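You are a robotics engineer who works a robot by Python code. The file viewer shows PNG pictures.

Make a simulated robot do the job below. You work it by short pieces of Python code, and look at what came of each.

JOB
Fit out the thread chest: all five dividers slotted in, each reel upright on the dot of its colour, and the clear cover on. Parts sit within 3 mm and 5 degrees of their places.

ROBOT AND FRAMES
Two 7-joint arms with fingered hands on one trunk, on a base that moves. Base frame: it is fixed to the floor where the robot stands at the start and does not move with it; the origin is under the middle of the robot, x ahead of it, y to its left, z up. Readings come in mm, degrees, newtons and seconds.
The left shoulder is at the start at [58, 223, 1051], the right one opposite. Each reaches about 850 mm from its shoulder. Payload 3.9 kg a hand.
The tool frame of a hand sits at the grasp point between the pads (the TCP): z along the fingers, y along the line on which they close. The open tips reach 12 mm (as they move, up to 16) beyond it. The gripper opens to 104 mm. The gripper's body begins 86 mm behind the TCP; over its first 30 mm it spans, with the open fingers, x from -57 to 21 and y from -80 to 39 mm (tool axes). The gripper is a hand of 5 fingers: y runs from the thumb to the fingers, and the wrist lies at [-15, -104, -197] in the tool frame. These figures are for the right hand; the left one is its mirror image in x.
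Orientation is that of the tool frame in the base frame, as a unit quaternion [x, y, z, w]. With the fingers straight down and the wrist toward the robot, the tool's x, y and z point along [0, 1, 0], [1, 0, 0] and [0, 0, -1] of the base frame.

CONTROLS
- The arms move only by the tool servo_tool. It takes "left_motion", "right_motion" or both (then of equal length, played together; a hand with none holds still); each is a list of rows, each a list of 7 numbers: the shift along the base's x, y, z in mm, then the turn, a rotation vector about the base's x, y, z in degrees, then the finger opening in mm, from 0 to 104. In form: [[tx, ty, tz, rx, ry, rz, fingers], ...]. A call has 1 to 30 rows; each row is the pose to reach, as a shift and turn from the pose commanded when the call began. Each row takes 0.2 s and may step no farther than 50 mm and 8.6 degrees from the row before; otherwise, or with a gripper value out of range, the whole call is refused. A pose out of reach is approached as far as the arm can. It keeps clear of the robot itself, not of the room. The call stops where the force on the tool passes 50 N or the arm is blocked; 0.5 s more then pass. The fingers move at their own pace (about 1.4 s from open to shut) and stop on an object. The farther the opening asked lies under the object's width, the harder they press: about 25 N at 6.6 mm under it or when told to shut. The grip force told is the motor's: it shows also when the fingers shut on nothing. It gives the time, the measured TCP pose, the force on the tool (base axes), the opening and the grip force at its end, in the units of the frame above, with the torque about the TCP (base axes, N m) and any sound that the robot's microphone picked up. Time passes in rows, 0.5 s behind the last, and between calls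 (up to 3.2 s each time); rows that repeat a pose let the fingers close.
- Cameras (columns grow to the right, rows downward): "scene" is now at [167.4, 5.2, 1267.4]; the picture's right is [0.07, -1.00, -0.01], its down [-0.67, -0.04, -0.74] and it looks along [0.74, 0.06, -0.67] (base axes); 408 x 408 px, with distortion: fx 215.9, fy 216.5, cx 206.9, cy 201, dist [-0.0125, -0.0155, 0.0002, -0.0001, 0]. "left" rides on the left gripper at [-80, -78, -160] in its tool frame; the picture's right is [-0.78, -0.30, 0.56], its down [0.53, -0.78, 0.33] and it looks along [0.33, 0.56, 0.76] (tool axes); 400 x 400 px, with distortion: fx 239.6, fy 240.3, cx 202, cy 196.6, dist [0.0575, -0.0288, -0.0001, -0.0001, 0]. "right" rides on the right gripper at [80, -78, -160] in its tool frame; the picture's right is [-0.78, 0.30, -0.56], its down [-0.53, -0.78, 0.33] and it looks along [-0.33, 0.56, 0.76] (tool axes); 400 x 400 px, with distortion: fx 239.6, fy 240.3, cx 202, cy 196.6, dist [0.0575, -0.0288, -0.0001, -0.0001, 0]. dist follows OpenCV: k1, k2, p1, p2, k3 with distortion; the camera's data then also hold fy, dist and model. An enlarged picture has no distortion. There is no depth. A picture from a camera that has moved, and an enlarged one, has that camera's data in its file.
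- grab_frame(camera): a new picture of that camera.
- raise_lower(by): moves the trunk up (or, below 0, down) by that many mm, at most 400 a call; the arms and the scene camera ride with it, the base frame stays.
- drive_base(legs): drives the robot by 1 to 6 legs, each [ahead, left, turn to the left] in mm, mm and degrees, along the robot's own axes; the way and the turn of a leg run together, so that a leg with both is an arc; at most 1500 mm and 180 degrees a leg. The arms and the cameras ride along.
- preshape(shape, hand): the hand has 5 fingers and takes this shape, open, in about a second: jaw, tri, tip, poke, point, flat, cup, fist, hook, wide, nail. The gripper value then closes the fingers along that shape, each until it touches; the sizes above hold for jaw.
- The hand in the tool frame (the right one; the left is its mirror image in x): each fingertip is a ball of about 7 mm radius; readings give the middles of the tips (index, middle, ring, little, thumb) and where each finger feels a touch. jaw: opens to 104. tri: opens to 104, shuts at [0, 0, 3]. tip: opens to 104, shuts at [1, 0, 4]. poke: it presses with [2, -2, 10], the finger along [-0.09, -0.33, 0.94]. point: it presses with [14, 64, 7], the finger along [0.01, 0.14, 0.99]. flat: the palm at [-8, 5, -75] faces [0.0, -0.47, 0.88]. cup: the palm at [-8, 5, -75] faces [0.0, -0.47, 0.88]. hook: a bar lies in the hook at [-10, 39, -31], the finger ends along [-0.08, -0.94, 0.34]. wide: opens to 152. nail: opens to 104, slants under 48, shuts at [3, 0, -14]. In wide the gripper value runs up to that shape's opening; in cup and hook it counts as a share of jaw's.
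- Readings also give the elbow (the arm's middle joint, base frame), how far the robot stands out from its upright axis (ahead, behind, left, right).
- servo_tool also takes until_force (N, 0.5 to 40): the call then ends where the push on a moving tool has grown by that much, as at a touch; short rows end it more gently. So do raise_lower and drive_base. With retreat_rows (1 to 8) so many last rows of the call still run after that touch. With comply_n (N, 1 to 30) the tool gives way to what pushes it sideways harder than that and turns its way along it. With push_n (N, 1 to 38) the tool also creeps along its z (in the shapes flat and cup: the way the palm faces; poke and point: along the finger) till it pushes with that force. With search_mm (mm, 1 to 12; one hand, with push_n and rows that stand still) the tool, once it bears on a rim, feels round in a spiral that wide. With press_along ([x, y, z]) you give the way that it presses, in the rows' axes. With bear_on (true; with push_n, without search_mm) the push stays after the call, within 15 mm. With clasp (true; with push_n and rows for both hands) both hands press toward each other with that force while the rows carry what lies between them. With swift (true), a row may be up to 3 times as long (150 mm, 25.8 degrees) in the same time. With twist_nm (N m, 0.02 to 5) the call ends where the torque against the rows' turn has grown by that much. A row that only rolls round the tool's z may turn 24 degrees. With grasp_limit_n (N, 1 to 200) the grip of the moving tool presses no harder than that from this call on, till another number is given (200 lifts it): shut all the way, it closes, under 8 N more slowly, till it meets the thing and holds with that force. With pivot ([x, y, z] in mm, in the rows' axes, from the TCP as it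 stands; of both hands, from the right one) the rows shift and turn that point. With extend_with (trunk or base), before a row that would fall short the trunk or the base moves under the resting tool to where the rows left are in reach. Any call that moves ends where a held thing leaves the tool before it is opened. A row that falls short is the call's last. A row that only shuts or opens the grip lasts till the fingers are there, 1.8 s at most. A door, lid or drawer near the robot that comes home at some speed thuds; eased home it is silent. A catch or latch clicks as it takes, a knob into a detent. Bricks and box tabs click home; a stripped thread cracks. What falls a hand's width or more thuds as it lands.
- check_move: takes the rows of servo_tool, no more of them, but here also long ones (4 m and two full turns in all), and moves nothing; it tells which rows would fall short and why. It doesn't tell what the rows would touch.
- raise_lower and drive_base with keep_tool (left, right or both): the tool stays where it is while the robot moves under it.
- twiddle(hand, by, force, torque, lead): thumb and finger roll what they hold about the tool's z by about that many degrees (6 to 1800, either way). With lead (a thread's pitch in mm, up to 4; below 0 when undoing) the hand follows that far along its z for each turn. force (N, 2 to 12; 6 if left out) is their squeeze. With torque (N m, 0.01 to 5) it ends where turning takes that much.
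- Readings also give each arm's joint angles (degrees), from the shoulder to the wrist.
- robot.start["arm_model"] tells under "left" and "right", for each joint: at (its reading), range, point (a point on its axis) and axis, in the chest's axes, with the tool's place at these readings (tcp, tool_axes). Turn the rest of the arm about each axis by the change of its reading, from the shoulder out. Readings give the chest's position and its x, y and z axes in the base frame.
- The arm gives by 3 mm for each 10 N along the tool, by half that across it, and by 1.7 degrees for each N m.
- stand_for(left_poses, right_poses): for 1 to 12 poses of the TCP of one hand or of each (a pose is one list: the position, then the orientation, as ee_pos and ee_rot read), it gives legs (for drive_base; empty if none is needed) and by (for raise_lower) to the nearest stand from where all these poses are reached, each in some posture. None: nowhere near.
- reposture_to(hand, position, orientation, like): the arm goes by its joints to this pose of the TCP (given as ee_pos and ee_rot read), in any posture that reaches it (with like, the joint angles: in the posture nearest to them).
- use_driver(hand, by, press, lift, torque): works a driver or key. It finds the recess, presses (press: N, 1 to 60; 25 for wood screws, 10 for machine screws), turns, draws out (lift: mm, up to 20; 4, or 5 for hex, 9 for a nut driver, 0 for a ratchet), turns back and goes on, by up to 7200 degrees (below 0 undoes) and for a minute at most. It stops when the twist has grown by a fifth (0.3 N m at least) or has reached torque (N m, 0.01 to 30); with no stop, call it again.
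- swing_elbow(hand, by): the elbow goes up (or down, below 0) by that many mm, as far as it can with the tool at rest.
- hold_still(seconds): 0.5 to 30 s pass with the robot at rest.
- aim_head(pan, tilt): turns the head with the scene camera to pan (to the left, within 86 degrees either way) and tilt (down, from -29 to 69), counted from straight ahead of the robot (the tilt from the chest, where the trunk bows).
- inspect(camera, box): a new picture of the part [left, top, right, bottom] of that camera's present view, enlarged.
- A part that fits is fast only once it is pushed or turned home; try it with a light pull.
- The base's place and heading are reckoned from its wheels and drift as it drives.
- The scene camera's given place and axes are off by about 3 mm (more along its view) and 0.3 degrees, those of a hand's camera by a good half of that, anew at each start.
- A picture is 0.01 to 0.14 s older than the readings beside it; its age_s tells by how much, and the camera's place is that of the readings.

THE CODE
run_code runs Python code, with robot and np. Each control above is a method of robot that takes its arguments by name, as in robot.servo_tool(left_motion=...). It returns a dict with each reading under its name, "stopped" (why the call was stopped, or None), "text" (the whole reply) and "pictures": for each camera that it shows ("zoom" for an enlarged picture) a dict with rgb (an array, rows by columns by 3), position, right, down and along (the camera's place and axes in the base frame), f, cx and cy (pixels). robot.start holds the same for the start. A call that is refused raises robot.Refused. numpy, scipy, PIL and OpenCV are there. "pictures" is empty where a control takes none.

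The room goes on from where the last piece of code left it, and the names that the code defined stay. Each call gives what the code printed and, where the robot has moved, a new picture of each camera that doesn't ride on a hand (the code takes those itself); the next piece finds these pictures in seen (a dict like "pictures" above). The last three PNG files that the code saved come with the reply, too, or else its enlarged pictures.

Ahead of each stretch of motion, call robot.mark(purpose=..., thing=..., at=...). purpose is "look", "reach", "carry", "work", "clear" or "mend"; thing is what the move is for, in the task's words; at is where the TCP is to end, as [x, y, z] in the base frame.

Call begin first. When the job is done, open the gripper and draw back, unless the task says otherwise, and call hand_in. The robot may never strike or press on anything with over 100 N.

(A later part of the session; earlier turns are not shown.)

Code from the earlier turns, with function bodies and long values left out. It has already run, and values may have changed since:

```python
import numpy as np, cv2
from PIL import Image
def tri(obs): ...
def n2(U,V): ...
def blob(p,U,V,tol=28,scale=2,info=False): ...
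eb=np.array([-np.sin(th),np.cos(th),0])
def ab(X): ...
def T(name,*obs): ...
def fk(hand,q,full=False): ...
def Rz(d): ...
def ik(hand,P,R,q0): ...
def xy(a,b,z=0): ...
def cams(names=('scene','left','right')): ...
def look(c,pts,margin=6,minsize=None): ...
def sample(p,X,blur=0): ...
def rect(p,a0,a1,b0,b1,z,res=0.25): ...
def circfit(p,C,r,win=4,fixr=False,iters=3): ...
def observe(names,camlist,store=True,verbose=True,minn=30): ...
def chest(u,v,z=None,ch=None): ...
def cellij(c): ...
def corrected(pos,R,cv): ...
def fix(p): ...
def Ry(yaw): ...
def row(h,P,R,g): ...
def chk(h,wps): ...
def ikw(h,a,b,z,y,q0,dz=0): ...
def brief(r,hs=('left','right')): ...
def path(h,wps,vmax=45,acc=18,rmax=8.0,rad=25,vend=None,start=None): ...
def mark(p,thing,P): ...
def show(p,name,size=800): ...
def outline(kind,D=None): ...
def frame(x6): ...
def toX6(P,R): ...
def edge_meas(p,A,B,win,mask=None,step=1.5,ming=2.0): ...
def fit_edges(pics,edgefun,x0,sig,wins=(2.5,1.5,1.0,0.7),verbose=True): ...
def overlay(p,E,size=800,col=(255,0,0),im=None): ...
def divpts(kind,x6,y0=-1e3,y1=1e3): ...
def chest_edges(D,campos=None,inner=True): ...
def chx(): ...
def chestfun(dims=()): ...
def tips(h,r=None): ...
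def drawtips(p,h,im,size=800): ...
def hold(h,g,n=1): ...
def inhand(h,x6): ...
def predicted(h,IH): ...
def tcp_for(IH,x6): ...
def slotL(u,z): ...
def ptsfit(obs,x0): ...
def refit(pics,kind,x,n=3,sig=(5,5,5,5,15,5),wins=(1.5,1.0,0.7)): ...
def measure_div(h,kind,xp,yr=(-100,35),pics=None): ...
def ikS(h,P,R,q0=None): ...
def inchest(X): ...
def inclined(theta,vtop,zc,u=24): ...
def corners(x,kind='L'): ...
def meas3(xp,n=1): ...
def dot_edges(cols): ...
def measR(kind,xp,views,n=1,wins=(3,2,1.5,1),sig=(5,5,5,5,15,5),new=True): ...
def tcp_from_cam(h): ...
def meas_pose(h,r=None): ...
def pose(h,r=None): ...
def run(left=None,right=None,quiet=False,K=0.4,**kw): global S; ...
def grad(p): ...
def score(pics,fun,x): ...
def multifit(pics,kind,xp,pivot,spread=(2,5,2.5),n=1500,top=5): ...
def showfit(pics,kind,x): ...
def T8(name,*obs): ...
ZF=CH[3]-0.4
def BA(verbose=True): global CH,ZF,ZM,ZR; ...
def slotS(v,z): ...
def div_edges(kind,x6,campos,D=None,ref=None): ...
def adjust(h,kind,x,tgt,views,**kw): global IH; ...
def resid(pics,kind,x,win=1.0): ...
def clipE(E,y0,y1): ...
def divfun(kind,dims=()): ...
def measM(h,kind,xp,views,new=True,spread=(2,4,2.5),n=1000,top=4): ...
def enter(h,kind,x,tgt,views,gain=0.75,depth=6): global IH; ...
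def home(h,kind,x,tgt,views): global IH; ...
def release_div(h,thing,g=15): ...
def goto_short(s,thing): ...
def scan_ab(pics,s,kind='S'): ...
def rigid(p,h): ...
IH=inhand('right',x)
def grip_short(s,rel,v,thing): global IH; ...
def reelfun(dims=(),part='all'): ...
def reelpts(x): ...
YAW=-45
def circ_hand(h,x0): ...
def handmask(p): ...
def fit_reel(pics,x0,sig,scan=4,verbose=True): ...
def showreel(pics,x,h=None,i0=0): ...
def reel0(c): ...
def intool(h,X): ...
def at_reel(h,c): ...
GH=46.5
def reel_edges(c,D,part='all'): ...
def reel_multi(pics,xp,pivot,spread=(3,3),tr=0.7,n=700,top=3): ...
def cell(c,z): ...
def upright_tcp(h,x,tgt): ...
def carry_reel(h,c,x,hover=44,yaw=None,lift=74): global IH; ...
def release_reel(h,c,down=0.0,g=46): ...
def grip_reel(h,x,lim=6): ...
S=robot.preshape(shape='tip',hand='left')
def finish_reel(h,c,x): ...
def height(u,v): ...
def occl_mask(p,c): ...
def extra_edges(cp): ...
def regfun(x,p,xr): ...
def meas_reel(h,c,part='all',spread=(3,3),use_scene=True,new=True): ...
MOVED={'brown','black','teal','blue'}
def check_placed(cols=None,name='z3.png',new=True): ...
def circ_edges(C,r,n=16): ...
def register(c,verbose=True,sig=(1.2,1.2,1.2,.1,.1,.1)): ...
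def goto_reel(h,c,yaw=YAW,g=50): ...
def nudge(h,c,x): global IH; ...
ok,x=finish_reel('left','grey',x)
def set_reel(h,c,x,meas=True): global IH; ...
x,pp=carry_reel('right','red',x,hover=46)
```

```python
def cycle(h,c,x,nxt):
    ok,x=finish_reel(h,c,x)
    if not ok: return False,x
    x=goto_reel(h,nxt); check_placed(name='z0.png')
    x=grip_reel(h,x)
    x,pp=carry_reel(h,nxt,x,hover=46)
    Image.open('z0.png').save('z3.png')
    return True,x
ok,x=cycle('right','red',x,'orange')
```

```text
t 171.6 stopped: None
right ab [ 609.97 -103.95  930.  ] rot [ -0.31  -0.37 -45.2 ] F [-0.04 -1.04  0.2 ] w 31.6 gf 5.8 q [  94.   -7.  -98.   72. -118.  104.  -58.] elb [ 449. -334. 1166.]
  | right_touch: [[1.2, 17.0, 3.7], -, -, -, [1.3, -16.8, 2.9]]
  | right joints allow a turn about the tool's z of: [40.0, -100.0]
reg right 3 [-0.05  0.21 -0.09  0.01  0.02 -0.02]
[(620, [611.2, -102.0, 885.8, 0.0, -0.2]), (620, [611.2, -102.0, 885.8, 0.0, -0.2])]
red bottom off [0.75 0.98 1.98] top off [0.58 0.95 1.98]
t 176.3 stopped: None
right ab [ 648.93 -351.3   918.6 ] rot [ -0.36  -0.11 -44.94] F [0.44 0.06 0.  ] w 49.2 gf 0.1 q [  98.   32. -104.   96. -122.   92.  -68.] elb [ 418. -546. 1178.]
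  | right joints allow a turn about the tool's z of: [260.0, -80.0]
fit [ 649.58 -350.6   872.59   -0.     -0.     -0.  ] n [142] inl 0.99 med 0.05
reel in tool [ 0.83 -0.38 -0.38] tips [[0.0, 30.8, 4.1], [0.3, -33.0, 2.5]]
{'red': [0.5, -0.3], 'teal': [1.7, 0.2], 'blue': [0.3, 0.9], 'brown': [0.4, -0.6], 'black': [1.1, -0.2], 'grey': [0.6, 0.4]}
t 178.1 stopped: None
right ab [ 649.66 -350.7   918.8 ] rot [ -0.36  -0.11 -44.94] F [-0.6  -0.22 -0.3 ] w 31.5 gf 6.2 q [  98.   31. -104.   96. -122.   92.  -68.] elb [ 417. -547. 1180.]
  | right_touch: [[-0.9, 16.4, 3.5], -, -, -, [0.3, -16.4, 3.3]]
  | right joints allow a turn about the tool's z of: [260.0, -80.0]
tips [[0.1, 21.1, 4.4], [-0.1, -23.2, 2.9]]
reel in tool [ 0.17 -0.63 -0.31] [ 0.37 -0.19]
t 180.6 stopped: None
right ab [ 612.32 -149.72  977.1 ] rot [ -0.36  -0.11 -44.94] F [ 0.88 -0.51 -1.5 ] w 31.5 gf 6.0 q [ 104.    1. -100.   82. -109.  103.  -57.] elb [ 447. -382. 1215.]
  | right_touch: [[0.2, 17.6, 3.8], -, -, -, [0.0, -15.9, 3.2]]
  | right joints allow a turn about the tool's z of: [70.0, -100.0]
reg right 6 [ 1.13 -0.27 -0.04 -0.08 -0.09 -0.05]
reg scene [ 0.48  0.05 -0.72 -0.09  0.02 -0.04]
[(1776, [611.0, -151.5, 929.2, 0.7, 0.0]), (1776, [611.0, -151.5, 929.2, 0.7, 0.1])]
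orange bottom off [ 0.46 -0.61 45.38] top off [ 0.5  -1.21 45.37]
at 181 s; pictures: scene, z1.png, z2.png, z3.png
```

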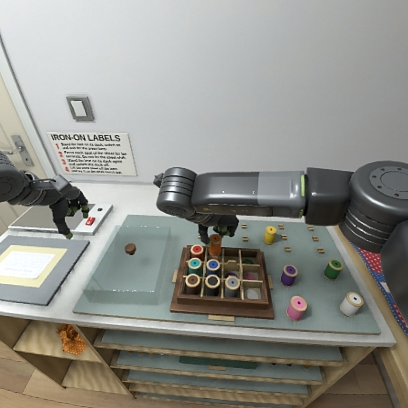

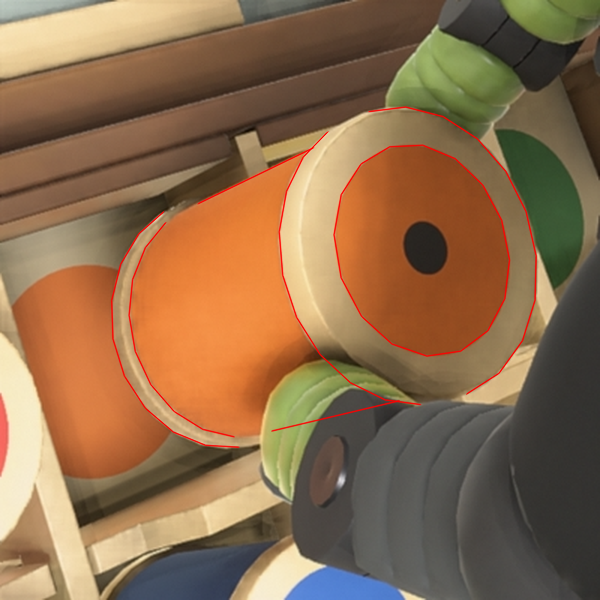

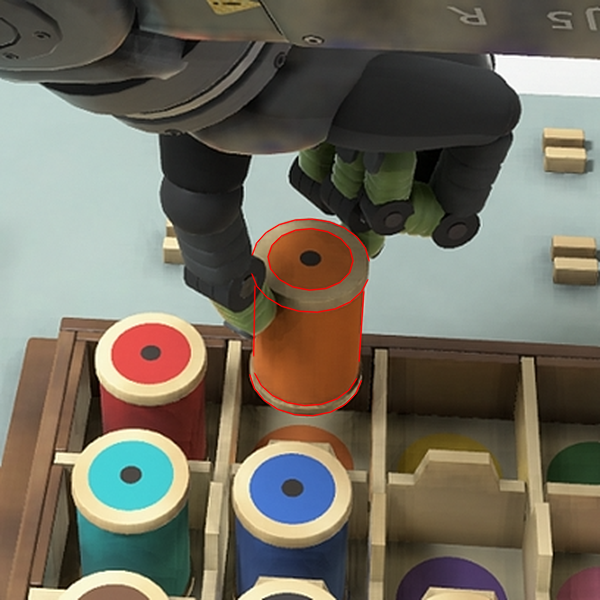

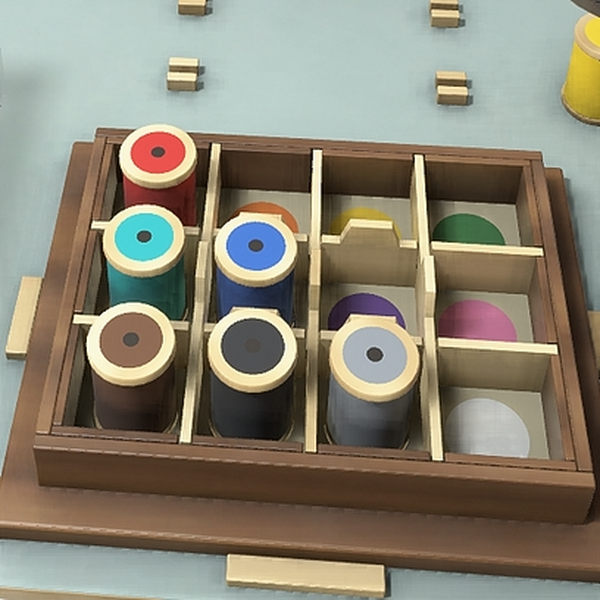

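```python
def finish_reel(h,c,x):
    x,pp=set_reel(h,c,x); P,R=frame(x); i,j=cellij(c)
    top=inchest(P+49.8*R[:,2])-[48*i,48*j,49.4]; bot=inchest(P)-[48*i,48*j,-0.4]; off=0.6*top+0.4*bot
    ok=np.linalg.norm(off[:2])<1.9 and off[2]<3 and np.hypot(*x[3:5])<3.5
    if ok: release_reel(h,c,down=np.clip(off[2]-1.0,0,1.0) if S[h+'_wrist_force'][2]<1.0 else 0)
    else: print('NOT RELEASED',off)
    return ok,x
ok,x=cycle('right','orange',x,'purple')
```

```text
t 181.8 stopped: None
right ab [ 611.46 -151.33  932.8 ] rot [ -0.64  -0.32 -44.85] F [-0.19  0.06  0.9 ] w 30.2 gf 5.6 q [ 100.    0. -104.   81. -112.  100.  -55.] elb [ 452. -376. 1192.]
  | right_touch: [[0.6, 16.9, 4.6], -, -, -, [-0.6, -18.0, 3.0]]
  | right joints allow a turn about the tool's z of: [70.0, -100.0]
reg right 5 [ 0.19  0.85 -0.81 -0.02 -0.07 -0.01]
[(503, [609.9, -151.8, 885.7, -0.7, 0.0]), (503, [609.9, -151.8, 885.7, -0.7, 0.0])]
orange bottom off [-0.65 -0.88  1.85] top off [-0.62 -0.3   1.85]
t 186.3 stopped: None
right ab [ 568.52 -349.63  919.  ] rot [ -0.33   0.05 -44.85] F [-0.25  0.51 -0.2 ] w 48.2 gf 0.0 q [ 105.   34. -112.  114. -117.   94.  -53.] elb [ 404. -562. 1209.]
  | right joints allow a turn about the tool's z of: [260.0, -90.0]
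fit [ 569.74 -347.72  873.32   -0.     -0.     -0.  ] n [142] inl 0.97 med 0.07
reel in tool [ 1.21 -0.12 -0.96] tips [[0.4, 30.2, 4.1], [-1.0, -32.8, 3.1]]
{'red': [0.6, -0.2], 'orange': [-0.7, -1.2], 'teal': [1.7, 0.2], 'blue': [0.4, 1.0], 'brown': [0.4, -0.6], 'black': [1.1, -0.3], 'grey': [0.6, 0.4]}
t 187.6 stopped: None
right ab [ 569.91 -349.89  919.4 ] rot [ -0.33   0.05 -44.85] F [-0.38 -0.19 -0.2 ] w 34.4 gf 5.5 q [ 105.   34. -112.  114. -117.   94.  -54.] elb [ 404. -562. 1209.]
  | right_touch: [[0.9, 16.9, 2.9], -, -, -, [0.0, -16.9, 2.0]]
  | right joints allow a turn about the tool's z of: [260.0, -90.0]
tips [[1.1, 21.9, 2.9], [-0.5, -22.6, 2.1]]
reel in tool [ 1.   -0.82 -0.73] [0.88 0.11]
t 189.6 stopped: None
right ab [ 562.22 -199.8   975.5 ] rot [ -0.33   0.05 -45.1 ] F [-0.76 -0.06 -0.4 ] w 34.4 gf 6.1 q [ 111.    9. -107.  100. -102.   99.  -47.] elb [ 442. -427. 1251.]
  | right_touch: [[1.0, 17.6, 2.7], -, -, -, [0.2, -17.1, 1.8]]
  | right joints allow a turn about the tool's z of: [260.0, -100.0]
reg right 9 [ 0.18 -0.94  0.89 -0.07 -0.02 -0.03]
reg scene [ 0.44 -0.09 -0.62 -0.09  0.03 -0.04]
[(1919, [562.5, -198.9, 928.1, 1.3, 0.4]), (1919, [562.5, -198.9, 928.1, 1.3, 0.4])]
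purple bottom off [-0.07  0.11 44.26] top off [ 0.25 -1.02 44.25]
at 190 s; pictures: scene, z1.png, z2.png, z3.png
```

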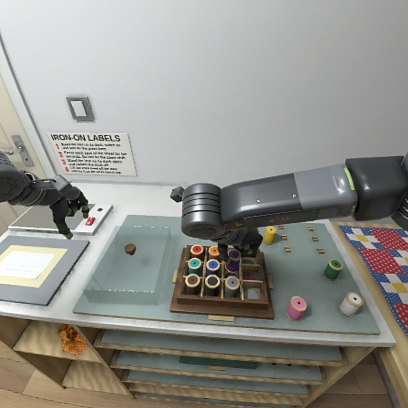

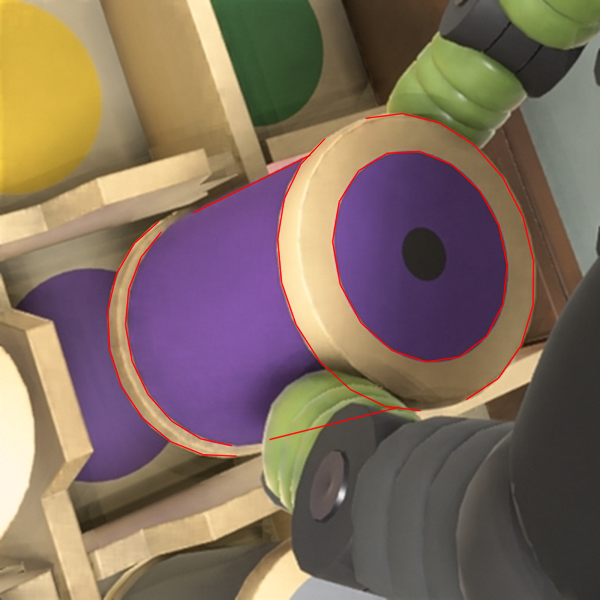

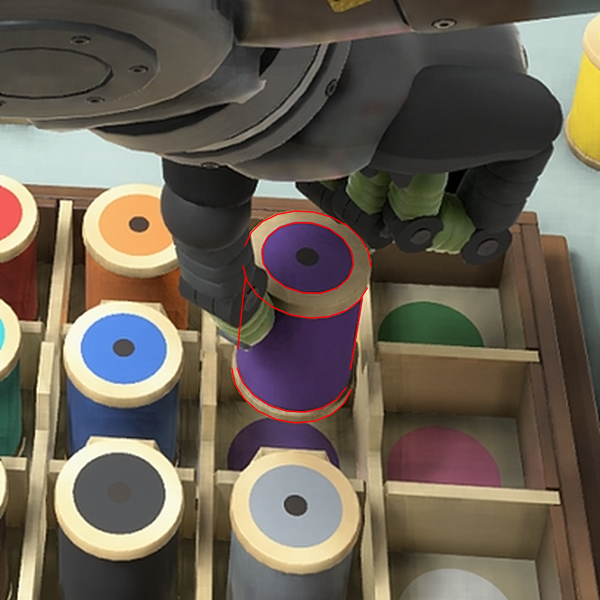

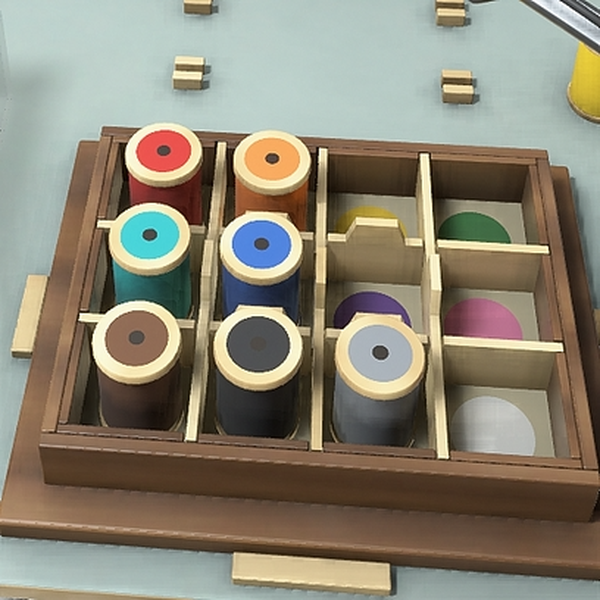

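```python
ok,x=cycle('right','purple',x,'yellow')
```

```text
t 190.9 stopped: None
right ab [ 563.05 -198.92  931.1 ] rot [ -0.82  -0.88 -44.78] F [ 0.06 -0.13  0.2 ] w 34.4 gf 5.9 q [ 107.    8. -110.  100. -106.   97.  -44.] elb [ 447. -419. 1227.]
  | right_touch: [[0.9, 16.5, 3.1], -, -, -, [-0.2, -16.7, 1.9]]
  | right joints allow a turn about the tool's z of: [250.0, -100.0]
reg right 8 [-0.79 -0.   -0.51 -0.06 -0.01 -0.  ]
[(567, [563.4, -198.3, 885.7, -0.0, -0.3]), (564, [563.4, -198.0, 885.9, 0.1, -0.3])]
purple bottom off [0.81 0.72 1.87] top off [0.53 0.73 1.87]
t 195.1 stopped: None
right ab [ 717.52 -323.31  917.7 ] rot [ -0.05  -0.33 -44.94] F [-0.03  0.22  0.6 ] w 49.2 gf 0.0 q [ 103.   19. -114.   76. -113.   81.  -73.] elb [ 440. -485. 1205.]
  | right joints allow a turn about the tool's z of: [60.0, -80.0]
fit [ 716.94 -321.64  873.87   -0.     -0.     -0.  ] n [142] inl 0.99 med 0.04
reel in tool [ 0.63 -1.   -2.02] tips [[0.5, 30.3, 3.6], [0.4, -32.5, 2.7]]
{'red': [0.6, -0.2], 'orange': [-0.7, -1.2], 'teal': [1.7, 0.2], 'blue': [0.4, 0.9], 'purple': [0.4, -0.3], 'brown': [0.5, -0.5], 'black': [1.1, -0.2], 'grey': [0.6, 0.4]}
t 196.6 stopped: None
right ab [ 716.77 -321.79  918.1 ] rot [ -0.05  -0.33 -44.94] F [ 0.16 -0.16 -0.7 ] w 32.3 gf 5.9 q [ 103.   18. -114.   76. -113.   81.  -73.] elb [ 441. -480. 1203.]
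  | right_touch: [[0.5, 16.7, 4.2], -, -, -, [0.0, -17.2, 3.4]]
  | right joints allow a turn about the tool's z of: [60.0, -80.0]
tips [[-0.2, 22.1, 4.2], [0.2, -23.4, 3.7]]
reel in tool [ 0.35 -0.1  -1.35] [-0.03 -0.24]
t 198.8 stopped: None
right ab [ 611.71 -199.24  974.3 ] rot [ -0.33   0.05 -44.94] F [-0.38  0.13 -0.8 ] w 32.4 gf 6.4 q [ 110.    8. -108.   90. -103.   96.  -55.] elb [ 443. -419. 1250.]
  | right_touch: [[0.6, 17.1, 3.9], -, -, -, [-0.5, -17.4, 3.3]]
  | right joints allow a turn about the tool's z of: [100.0, -100.0]
reg right 6 [-0.09 -0.59 -0.87 -0.   -0.04  0.02]
reg scene [ 0.52 -0.14 -0.79 -0.09  0.03 -0.05]
[(1562, [610.6, -200.5, 928.6, 0.3, 0.2]), (1562, [610.6, -200.5, 928.6, 0.3, 0.2])]
yellow bottom off [ 0.02 -1.53 44.72] top off [ 0.19 -1.76 44.72]
at 199 s; pictures: scene, z1.png, z2.png, z3.png
```

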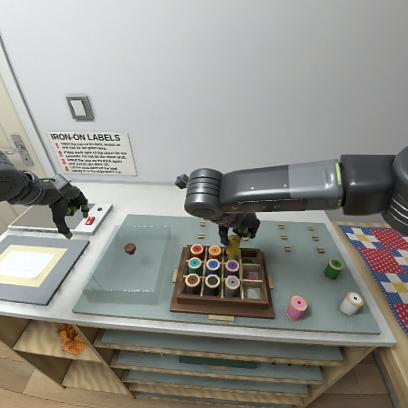

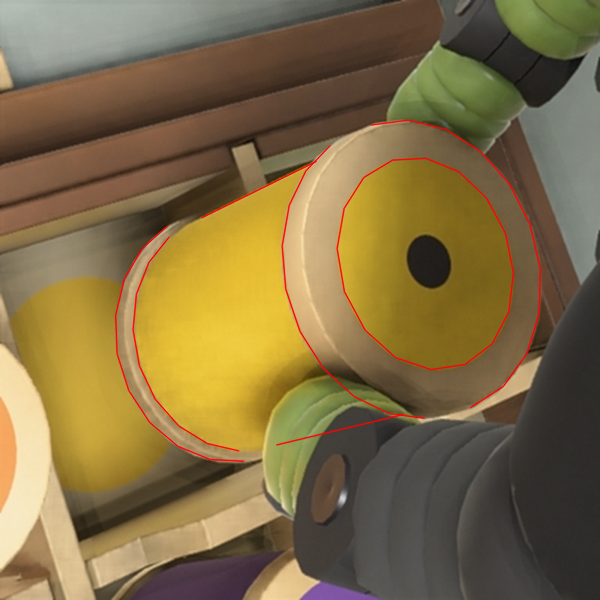

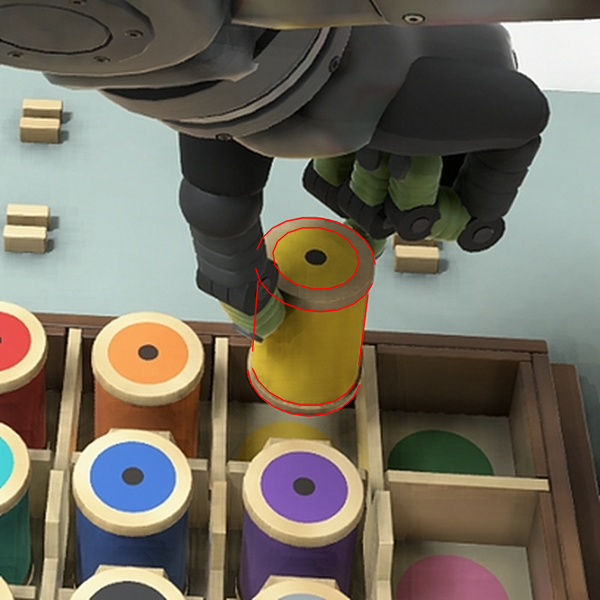

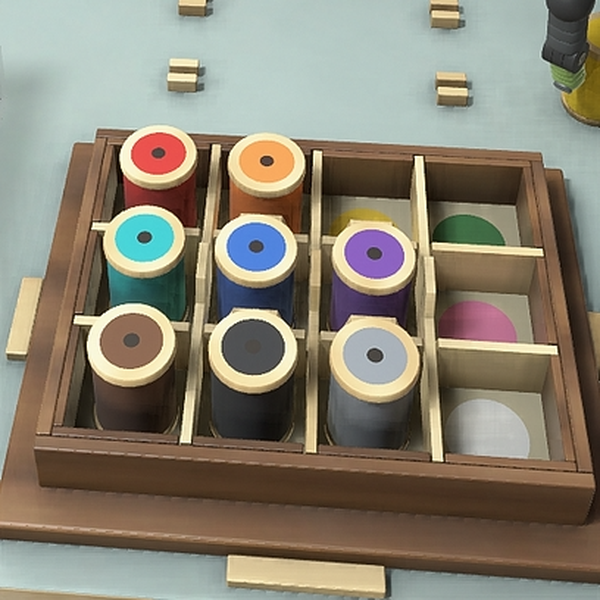

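```python
ok,x=cycle('right','yellow',x,'white')
```

```text
t 200.3 stopped: None
right ab [ 610.57 -199.17  930.1 ] rot [ -0.22  -0.3  -44.94] F [-0.22  0.29  2.2 ] w 32.4 gf 5.7 q [ 106.    7. -111.   90. -107.   93.  -52.] elb [ 448. -414. 1222.]
  | right_touch: [[-0.4, 17.5, 4.2], -, -, -, [0.7, -17.0, 3.0]]
  | right joints allow a turn about the tool's z of: [250.0, -100.0]
reg right 6 [ 0.62  0.22 -1.38 -0.12  0.03 -0.03]
[(440, [610.2, -197.1, 885.8, -0.4, -0.4]), (440, [610.2, -197.2, 885.8, -0.4, -0.4])]
yellow bottom off [-0.39  1.8   1.97] top off [-0.72  2.15  1.96]
NOT RELEASED [-0.59  2.01  1.96]
at 200 s; pictures: scene, z1.png
```

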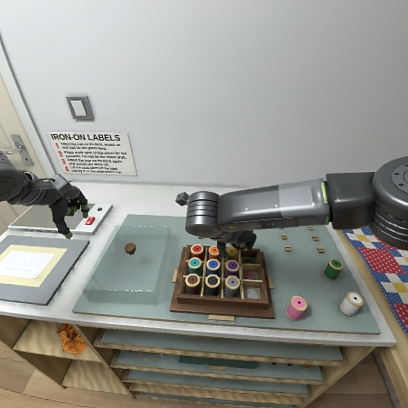

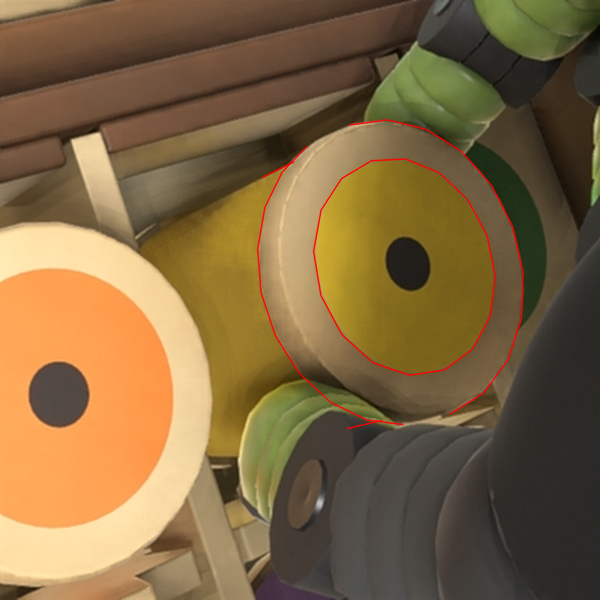

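```python
x,pp=meas_reel('right','yellow',part='top',spread=(1,1),new=False)
check_placed(['yellow'],name='z3.png',new=False)
```

```text
reg right 6 [ 0.62  0.21 -1.38 -0.12  0.03 -0.03]
reg scene [ 0.45  0.   -0.74 -0.09  0.03 -0.06]
[(839, [610.6, -198.8, 884.3, -1.1, -0.9]), (838, [610.6, -198.8, 884.3, -1.1, -0.9])]
yellow bottom off [0.04 0.11 0.49] top off [-0.74  1.07  0.47]
{'yellow': [-0.7, 1.2]}
at 200 s; pictures: z1.png, z2.png, z3.png
```

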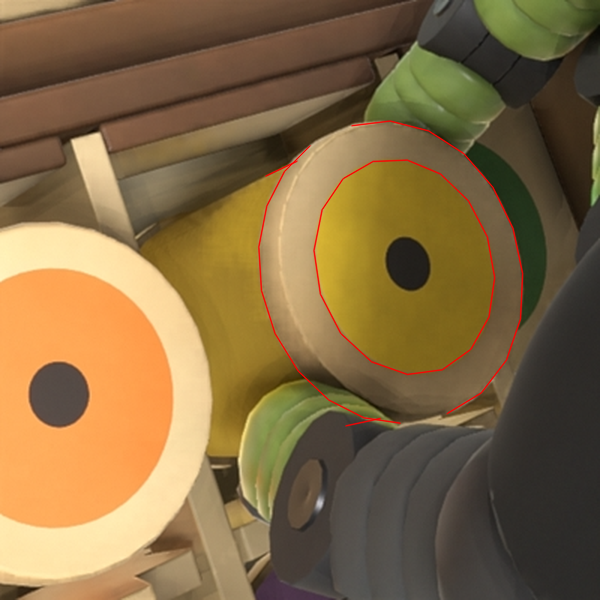

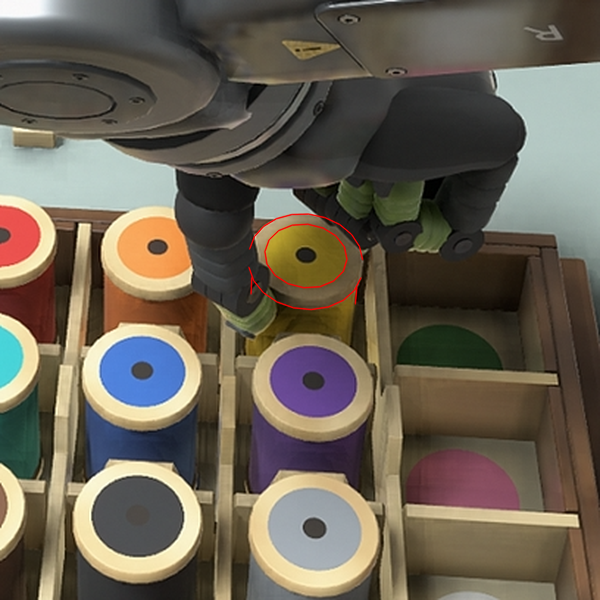

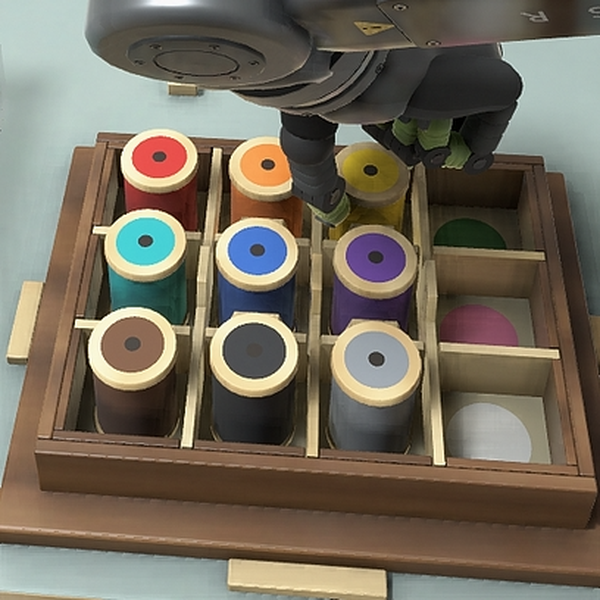

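```python
def finish_reel(h,c,x):
    x,pp=set_reel(h,c,x); P,R=frame(x); i,j=cellij(c)
    top=inchest(P+49.8*R[:,2])-[48*i,48*j,49.4]; bot=inchest(P)-[48*i,48*j,-0.4]; off=0.6*top+0.4*bot-[0,0.9,1.3]
    ok=np.linalg.norm(off[:2])<1.8 and off[2]<2 and np.hypot(*x[3:5])<3.5
    if ok: release_reel(h,c,down=np.clip(off[2]+0.2,0,1.2) if S[h+'_wrist_force'][2]<1.0 else 0)
    else: print('NOT RELEASED',off)
    return ok,x
release_reel('right','yellow')
x=goto_reel('right','white'); check_placed(name='z0.png')
x=grip_reel('right',x)
x,pp=carry_reel('right','white',x,hover=46); Image.open('z0.png').save('z3.png')
```

```text
t 205.3 stopped: None
right ab [ 499.62 -476.75  919.5 ] rot [ -0.07   0.1  -45.36] F [-0.44  0.89 -0.6 ] w 49.9 gf 0.0 q [ 115.   61. -124.  132. -126.   89.  -60.] elb [ 292. -673. 1210.]
  | right joints allow a turn about the tool's z of: [270.0, -70.0]
fit [ 499.53 -477.28  873.07   -0.     -0.     -0.  ] n [142] inl 0.94 med 0.08
reel in tool [-0.08 -0.03 -0.5 ] tips [[0.2, 32.1, 3.8], [0.7, -33.5, 3.4]]
{'red': [0.6, -0.2], 'orange': [-0.7, -1.2], 'yellow': [-0.5, 0.6], 'teal': [1.7, 0.2], 'blue': [0.4, 1.0], 'purple': [0.4, -0.3], 'brown': [0.4, -0.6], 'black': [1.1, -0.2], 'grey': [0.6, 0.4]}
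t 207.3 stopped: None
right ab [ 499.62 -477.07  919.9 ] rot [ -0.07   0.1  -45.36] F [-0.66  0.22  0.  ] w 31.2 gf 5.5 q [ 115.   61. -124.  132. -126.   89.  -60.] elb [ 292. -673. 1210.]
  | right_touch: [[0.5, 16.3, 4.1], -, -, -, [0.3, -17.7, 3.1]]
  | right joints allow a turn about the tool's z of: [270.0, -70.0]
tips [[-0.1, 22.1, 3.6], [-0.4, -22.8, 2.9]]
reel in tool [ 0.05 -0.17 -0.71] [ 0.37 -0.49]
t 210.4 stopped: None
right ab [ 515.07 -246.77  976.1 ] rot [ -0.07   0.1  -45.36] F [ 0.06 -0.13 -0.5 ] w 31.2 gf 6.0 q [ 115.   17. -109.  116.  -99.   99.  -39.] elb [ 426. -474. 1270.]
  | right_touch: [[0.5, 16.6, 3.9], -, -, -, [1.0, -17.0, 2.9]]
  | right joints allow a turn about the tool's z of: [250.0, -100.0]
reg right 9 [ 0.67 -0.27  0.37 -0.11  0.04 -0.02]
reg scene [ 0.45 -0.06 -0.66 -0.08  0.05 -0.03]
[(1761, [514.9, -247.5, 928.5, 0.9, -0.4]), (1760, [514.9, -247.5, 928.5, 0.9, -0.4])]
white bottom off [ 0.27 -0.42 44.68] top off [-0.07 -1.18 44.68]
at 210 s; pictures: scene, z1.png, z2.png, z3.png
```

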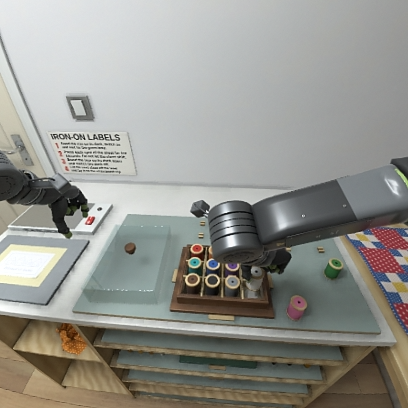

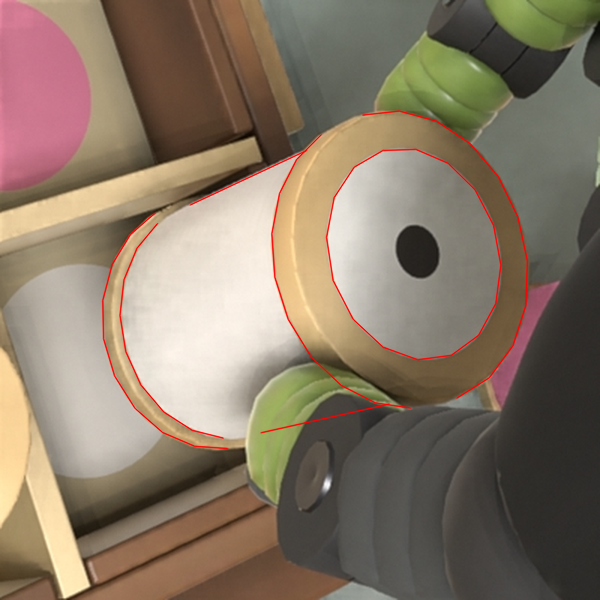

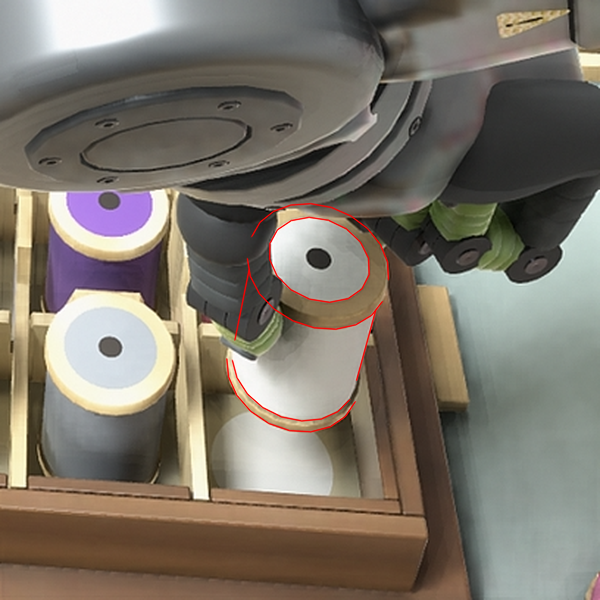

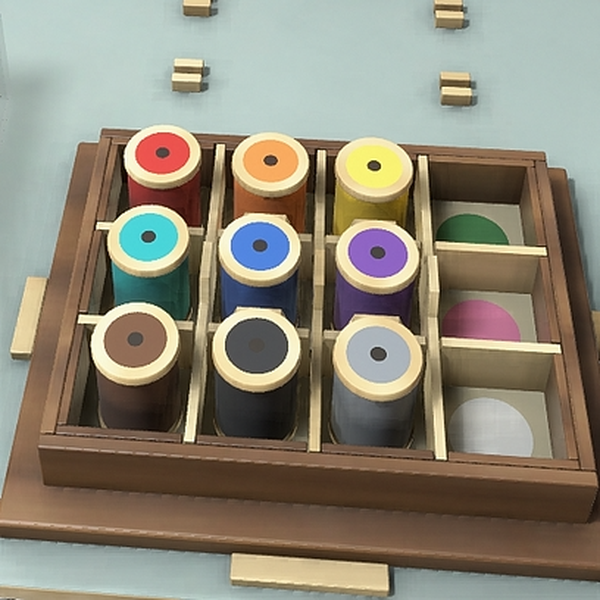

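```python
ok,x=cycle('right','white',x,'pink')
```

```text
t 211.7 stopped: None
right ab [ 515.86 -246.93  931.6 ] rot [ -0.92   0.07 -45.26] F [-0.76 -0.06  0.7 ] w 31.2 gf 6.4 q [ 110.   15. -113.  115. -104.   97.  -36.] elb [ 436. -459. 1244.]
  | right_touch: [[-0.1, 16.9, 3.9], -, -, -, [1.6, -17.2, 2.9]]
  | right joints allow a turn about the tool's z of: [250.0, -100.0]
reg right 9 [ 0.25  0.08 -0.13  0.    0.02 -0.  ]
[(494, [514.2, -246.1, 886.2, 0.2, 0.1]), (494, [514.2, -246.1, 886.2, 0.2, 0.1])]
white bottom off [-0.47  1.    2.33] top off [-0.39  0.79  2.33]
t 215.8 stopped: None
right ab [ 481.   -346.82  918.9 ] rot [ -0.16   0.03 -45.1 ] F [-0.51  0.07  0.3 ] w 48.6 gf 0.1 q [ 112.   34. -119.  132. -113.   96.  -36.] elb [ 399. -561. 1239.]
  | right joints allow a turn about the tool's z of: [250.0, -90.0]
fit [ 481.22 -345.65  873.56   -0.     -0.     -0.  ] n [142] inl 0.99 med 0.07
reel in tool [ 0.4  -0.62 -1.23] tips [[0.0, 31.5, 3.9], [-0.3, -32.7, 2.4]]
{'red': [0.6, -0.2], 'orange': [-0.6, -1.2], 'yellow': [-0.5, 0.6], 'teal': [1.7, 0.2], 'blue': [0.4, 1.0], 'purple': [0.4, -0.3], 'brown': [0.4, -0.6], 'black': [1.1, -0.3], 'grey': [0.6, 0.4], 'white': [-0.5, -0.7]}
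t 217.5 stopped: None
right ab [ 481.19 -345.94  919.6 ] rot [ -0.16   0.03 -45.1 ] F [ 0.22 -0.6   0.2 ] w 31.3 gf 5.7 q [ 112.   34. -119.  132. -113.   96.  -36.] elb [ 400. -562. 1238.]
  | right_touch: [[-0.4, 17.0, 4.1], -, -, -, [1.0, -17.1, 3.4]]
  | right joints allow a turn about the tool's z of: [250.0, -90.0]
tips [[0.3, 22.1, 3.7], [-0.1, -23.5, 3.1]]
reel in tool [ 0.84  0.24 -1.17] [-0.53 -0.75]
t 219.5 stopped: None
right ab [ 562.34 -248.09  975.5 ] rot [ -0.23   0.12 -45.1 ] F [ 0.73 -0.03 -1.  ] w 32.1 gf 6.0 q [ 114.   17. -111.  107. -102.   96.  -48.] elb [ 428. -470. 1267.]
  | right_touch: [[-1.3, 16.7, 3.3], -, -, -, [1.2, -18.7, 3.5]]
  | right joints allow a turn about the tool's z of: [260.0, -100.0]
reg right 8 [ 0.67  0.54 -0.12 -0.1  -0.05 -0.1 ]
reg scene [ 0.37 -0.05 -0.74 -0.08  0.04 -0.05]
[(1492, [562.0, -248.3, 929.1, -0.1, -0.3]), (1492, [562.0, -248.3, 929.1, -0.1, -0.3])]
pink bottom off [-0.6  -1.31 45.21] top off [-0.89 -1.22 45.21]
at 220 s; pictures: scene, z1.png, z2.png, z3.png
```

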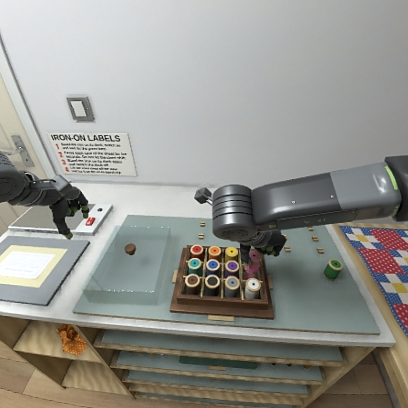

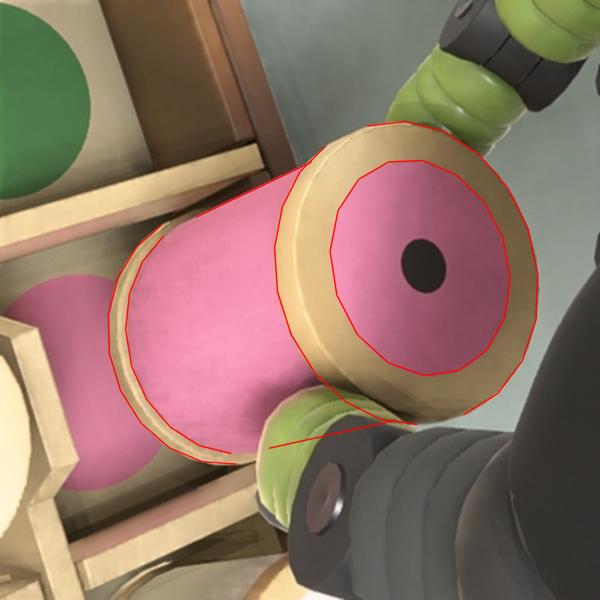

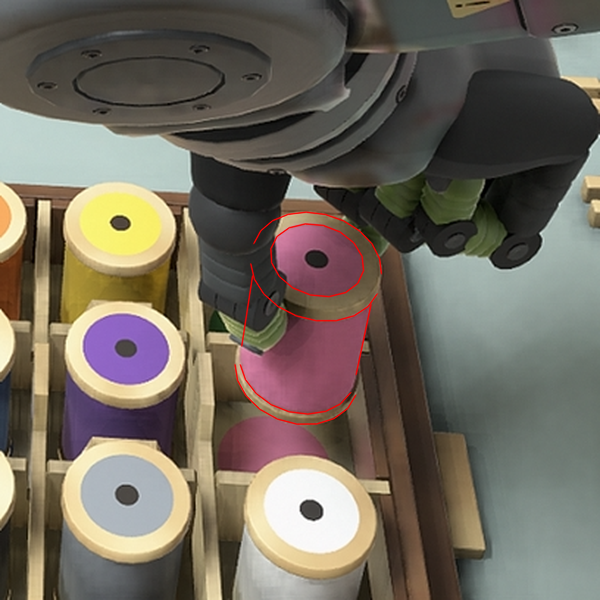

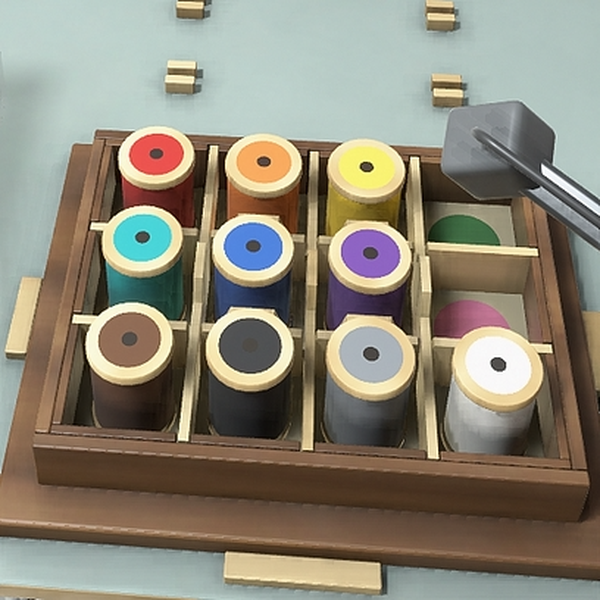

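```python
ok,x=cycle('right','pink',x,'green')
```

```text
t 220.7 stopped: None
right ab [ 563.37 -246.01  930.5 ] rot [ -0.16   0.03 -45.1 ] F [ 0.44 -0.26  0.7 ] w 32.3 gf 5.5 q [ 109.   15. -114.  106. -106.   93.  -44.] elb [ 434. -464. 1246.]
  | right_touch: [[-1.3, 17.6, 3.9], -, -, -, [0.8, -17.8, 3.0]]
  | right joints allow a turn about the tool's z of: [250.0, -90.0]
reg right 7 [-0.14  0.96 -0.11 -0.08 -0.01 -0.05]
[(447, [562.9, -245.6, 886.0, -0.1, -0.0]), (447, [562.9, -245.7, 886.0, -0.1, -0.0])]
pink bottom off [0.24 1.4  2.2 ] top off [0.21 1.47 2.19]
t 225.9 stopped: None
right ab [ 596.48 -471.64  917.9 ] rot [ -0.16   0.03 -45.1 ] F [0.45 0.69 0.1 ] w 48.9 gf 0.0 q [ 114.   50. -125.  112. -120.   80.  -67.] elb [ 345. -634. 1227.]
  | right joints allow a turn about the tool's z of: [270.0, -70.0]
fit [ 596.4  -472.17  873.77   -0.     -0.     -0.  ] n [142] inl 0.96 med 0.08
reel in tool [-0.27 -0.12 -1.84] tips [[-0.4, 32.0, 4.5], [0.3, -32.9, 2.9]]
{'red': [0.6, -0.3], 'orange': [-0.6, -1.2], 'yellow': [-0.4, 0.5], 'teal': [1.8, 0.2], 'blue': [0.4, 0.9], 'purple': [0.4, -0.3], 'pink': [0.4, 0.1], 'brown': [0.4, -0.6], 'black': [1.1, -0.2], 'grey': [0.6, 0.4], 'white': [-0.5, -0.7]}
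t 227.3 stopped: None
right ab [ 598.31 -472.15  918.7 ] rot [ -0.16   0.03 -45.1 ] F [-0.73 -0.28  0.  ] w 30.8 gf 5.9 q [ 114.   50. -125.  112. -120.   80.  -67.] elb [ 344. -634. 1226.]
  | right_touch: [[-1.2, 16.7, 4.1], -, -, -, [-0.7, -17.2, 3.3]]
  | right joints allow a turn about the tool's z of: [270.0, -70.0]
tips [[0.2, 21.8, 4.0], [0.1, -22.9, 3.2]]
reel in tool [ 0.06 -0.02 -0.81] [-0.15 -0.22]
t 230.4 stopped: None
right ab [ 611.78 -245.82  974.6 ] rot [  0.15   0.4  -44.79] F [ 0.06 -0.13 -0.5 ] w 31.1 gf 6.5 q [ 113.   15. -112.   96. -103.   92.  -56.] elb [ 429. -460. 1261.]
  | right_touch: [[-1.3, 17.8, 4.0], -, -, -, [-1.6, -16.7, 3.6]]
  | right joints allow a turn about the tool's z of: [260.0, -90.0]
reg right 6 [-0.46  0.42 -0.55 -0.02 -0.01 -0.06]
reg scene [ 0.56  0.01 -1.   -0.08  0.04 -0.04]
[(1922, [610.6, -246.7, 928.4, 0.8, 0.5]), (1922, [610.6, -246.7, 928.4, 0.8, 0.5])]
green bottom off [-0.01  0.24 44.59] top off [ 0.4  -0.47 44.58]
at 230 s; pictures: scene, z1.png, z2.png, z3.png
```

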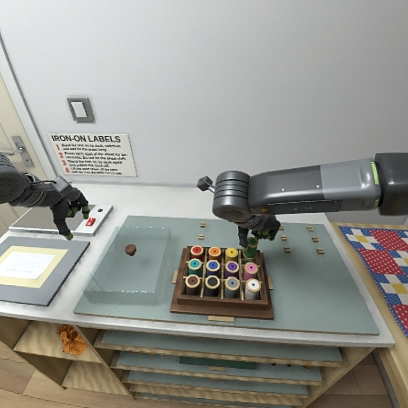

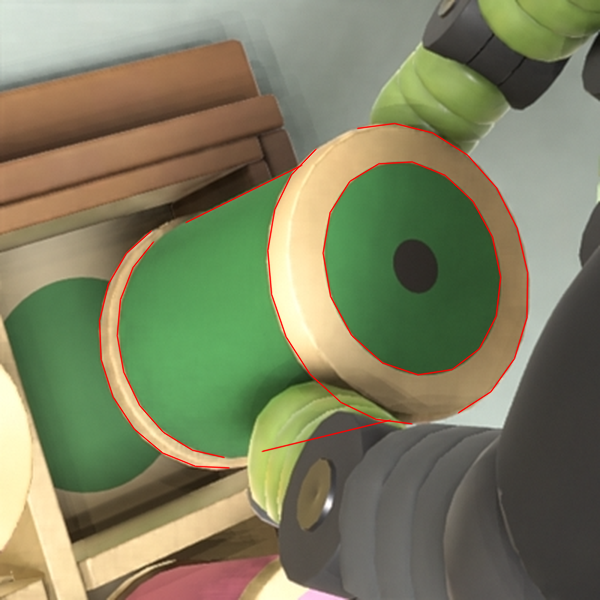

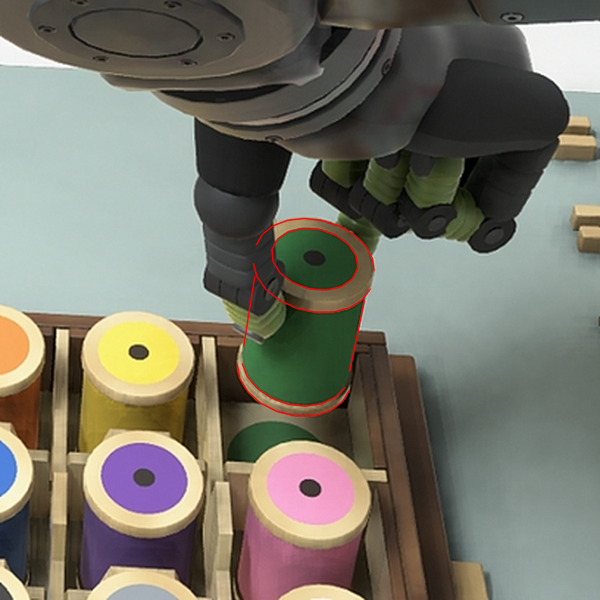

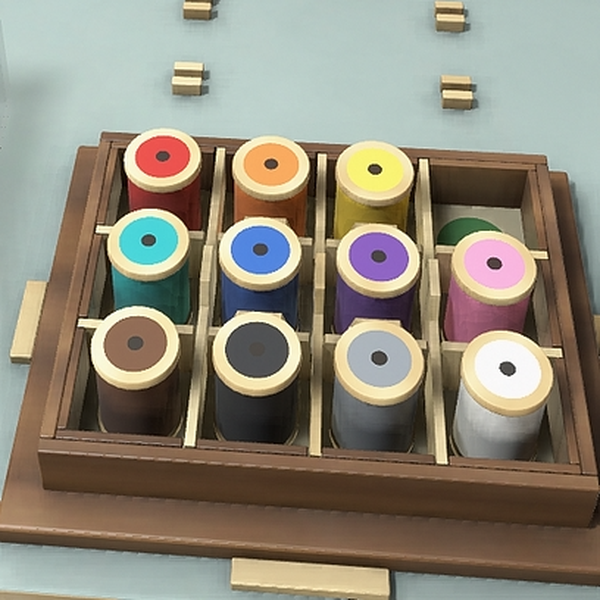

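```python
ok,x=finish_reel('right','green',x)
cams()
cv0=[xy(a,b,z) for a in(465,705) for b in(-20,170) for z in(872,935)]
zc1=fix(look('scene',cv0,2)); show(zc1,'z1.png',1000)
zc2=fix(look('left',cv0,2)); show(zc2,'z2.png',1000)
K=xy(586,74,950); zk=fix(look('scene',[K+[20,20,10],K-[20,20,20]],2)); zk2=fix(look('left',[K+[20,20,10],K-[20,20,20]],2))
Image.fromarray(np.hstack([cv2.resize(zk['rgb'],(600,600),interpolation=cv2.INTER_CUBIC),cv2.resize(zk2['rgb'],(600,600),interpolation=cv2.INTER_CUBIC)])).save('z3.png')
```

```text
t 231.7 stopped: None
right ab [ 611.56 -246.8   930.4 ] rot [ -0.7   -0.64 -45.2 ] F [-1.2   1.14  0.7 ] w 31.1 gf 5.9 q [ 109.   13. -116.   96. -107.   90.  -52.] elb [ 439. -452. 1240.]
  | right_touch: [[-0.9, 16.4, 4.1], -, -, -, [-0.7, -16.9, 2.2]]
  | right joints allow a turn about the tool's z of: [260.0, -90.0]
reg right 4 [ 0.55  0.41 -1.16  0.   -0.01  0.03]
[(546, [610.2, -246.0, 886.3, 0.2, 0.2]), (546, [610.2, -246.0, 886.3, 0.1, 0.2])]
green bottom off [-0.45  0.95  2.48] top off [-0.31  0.81  2.48]
at 234 s; pictures: scene, z1.png, z2.png, z3.png
```

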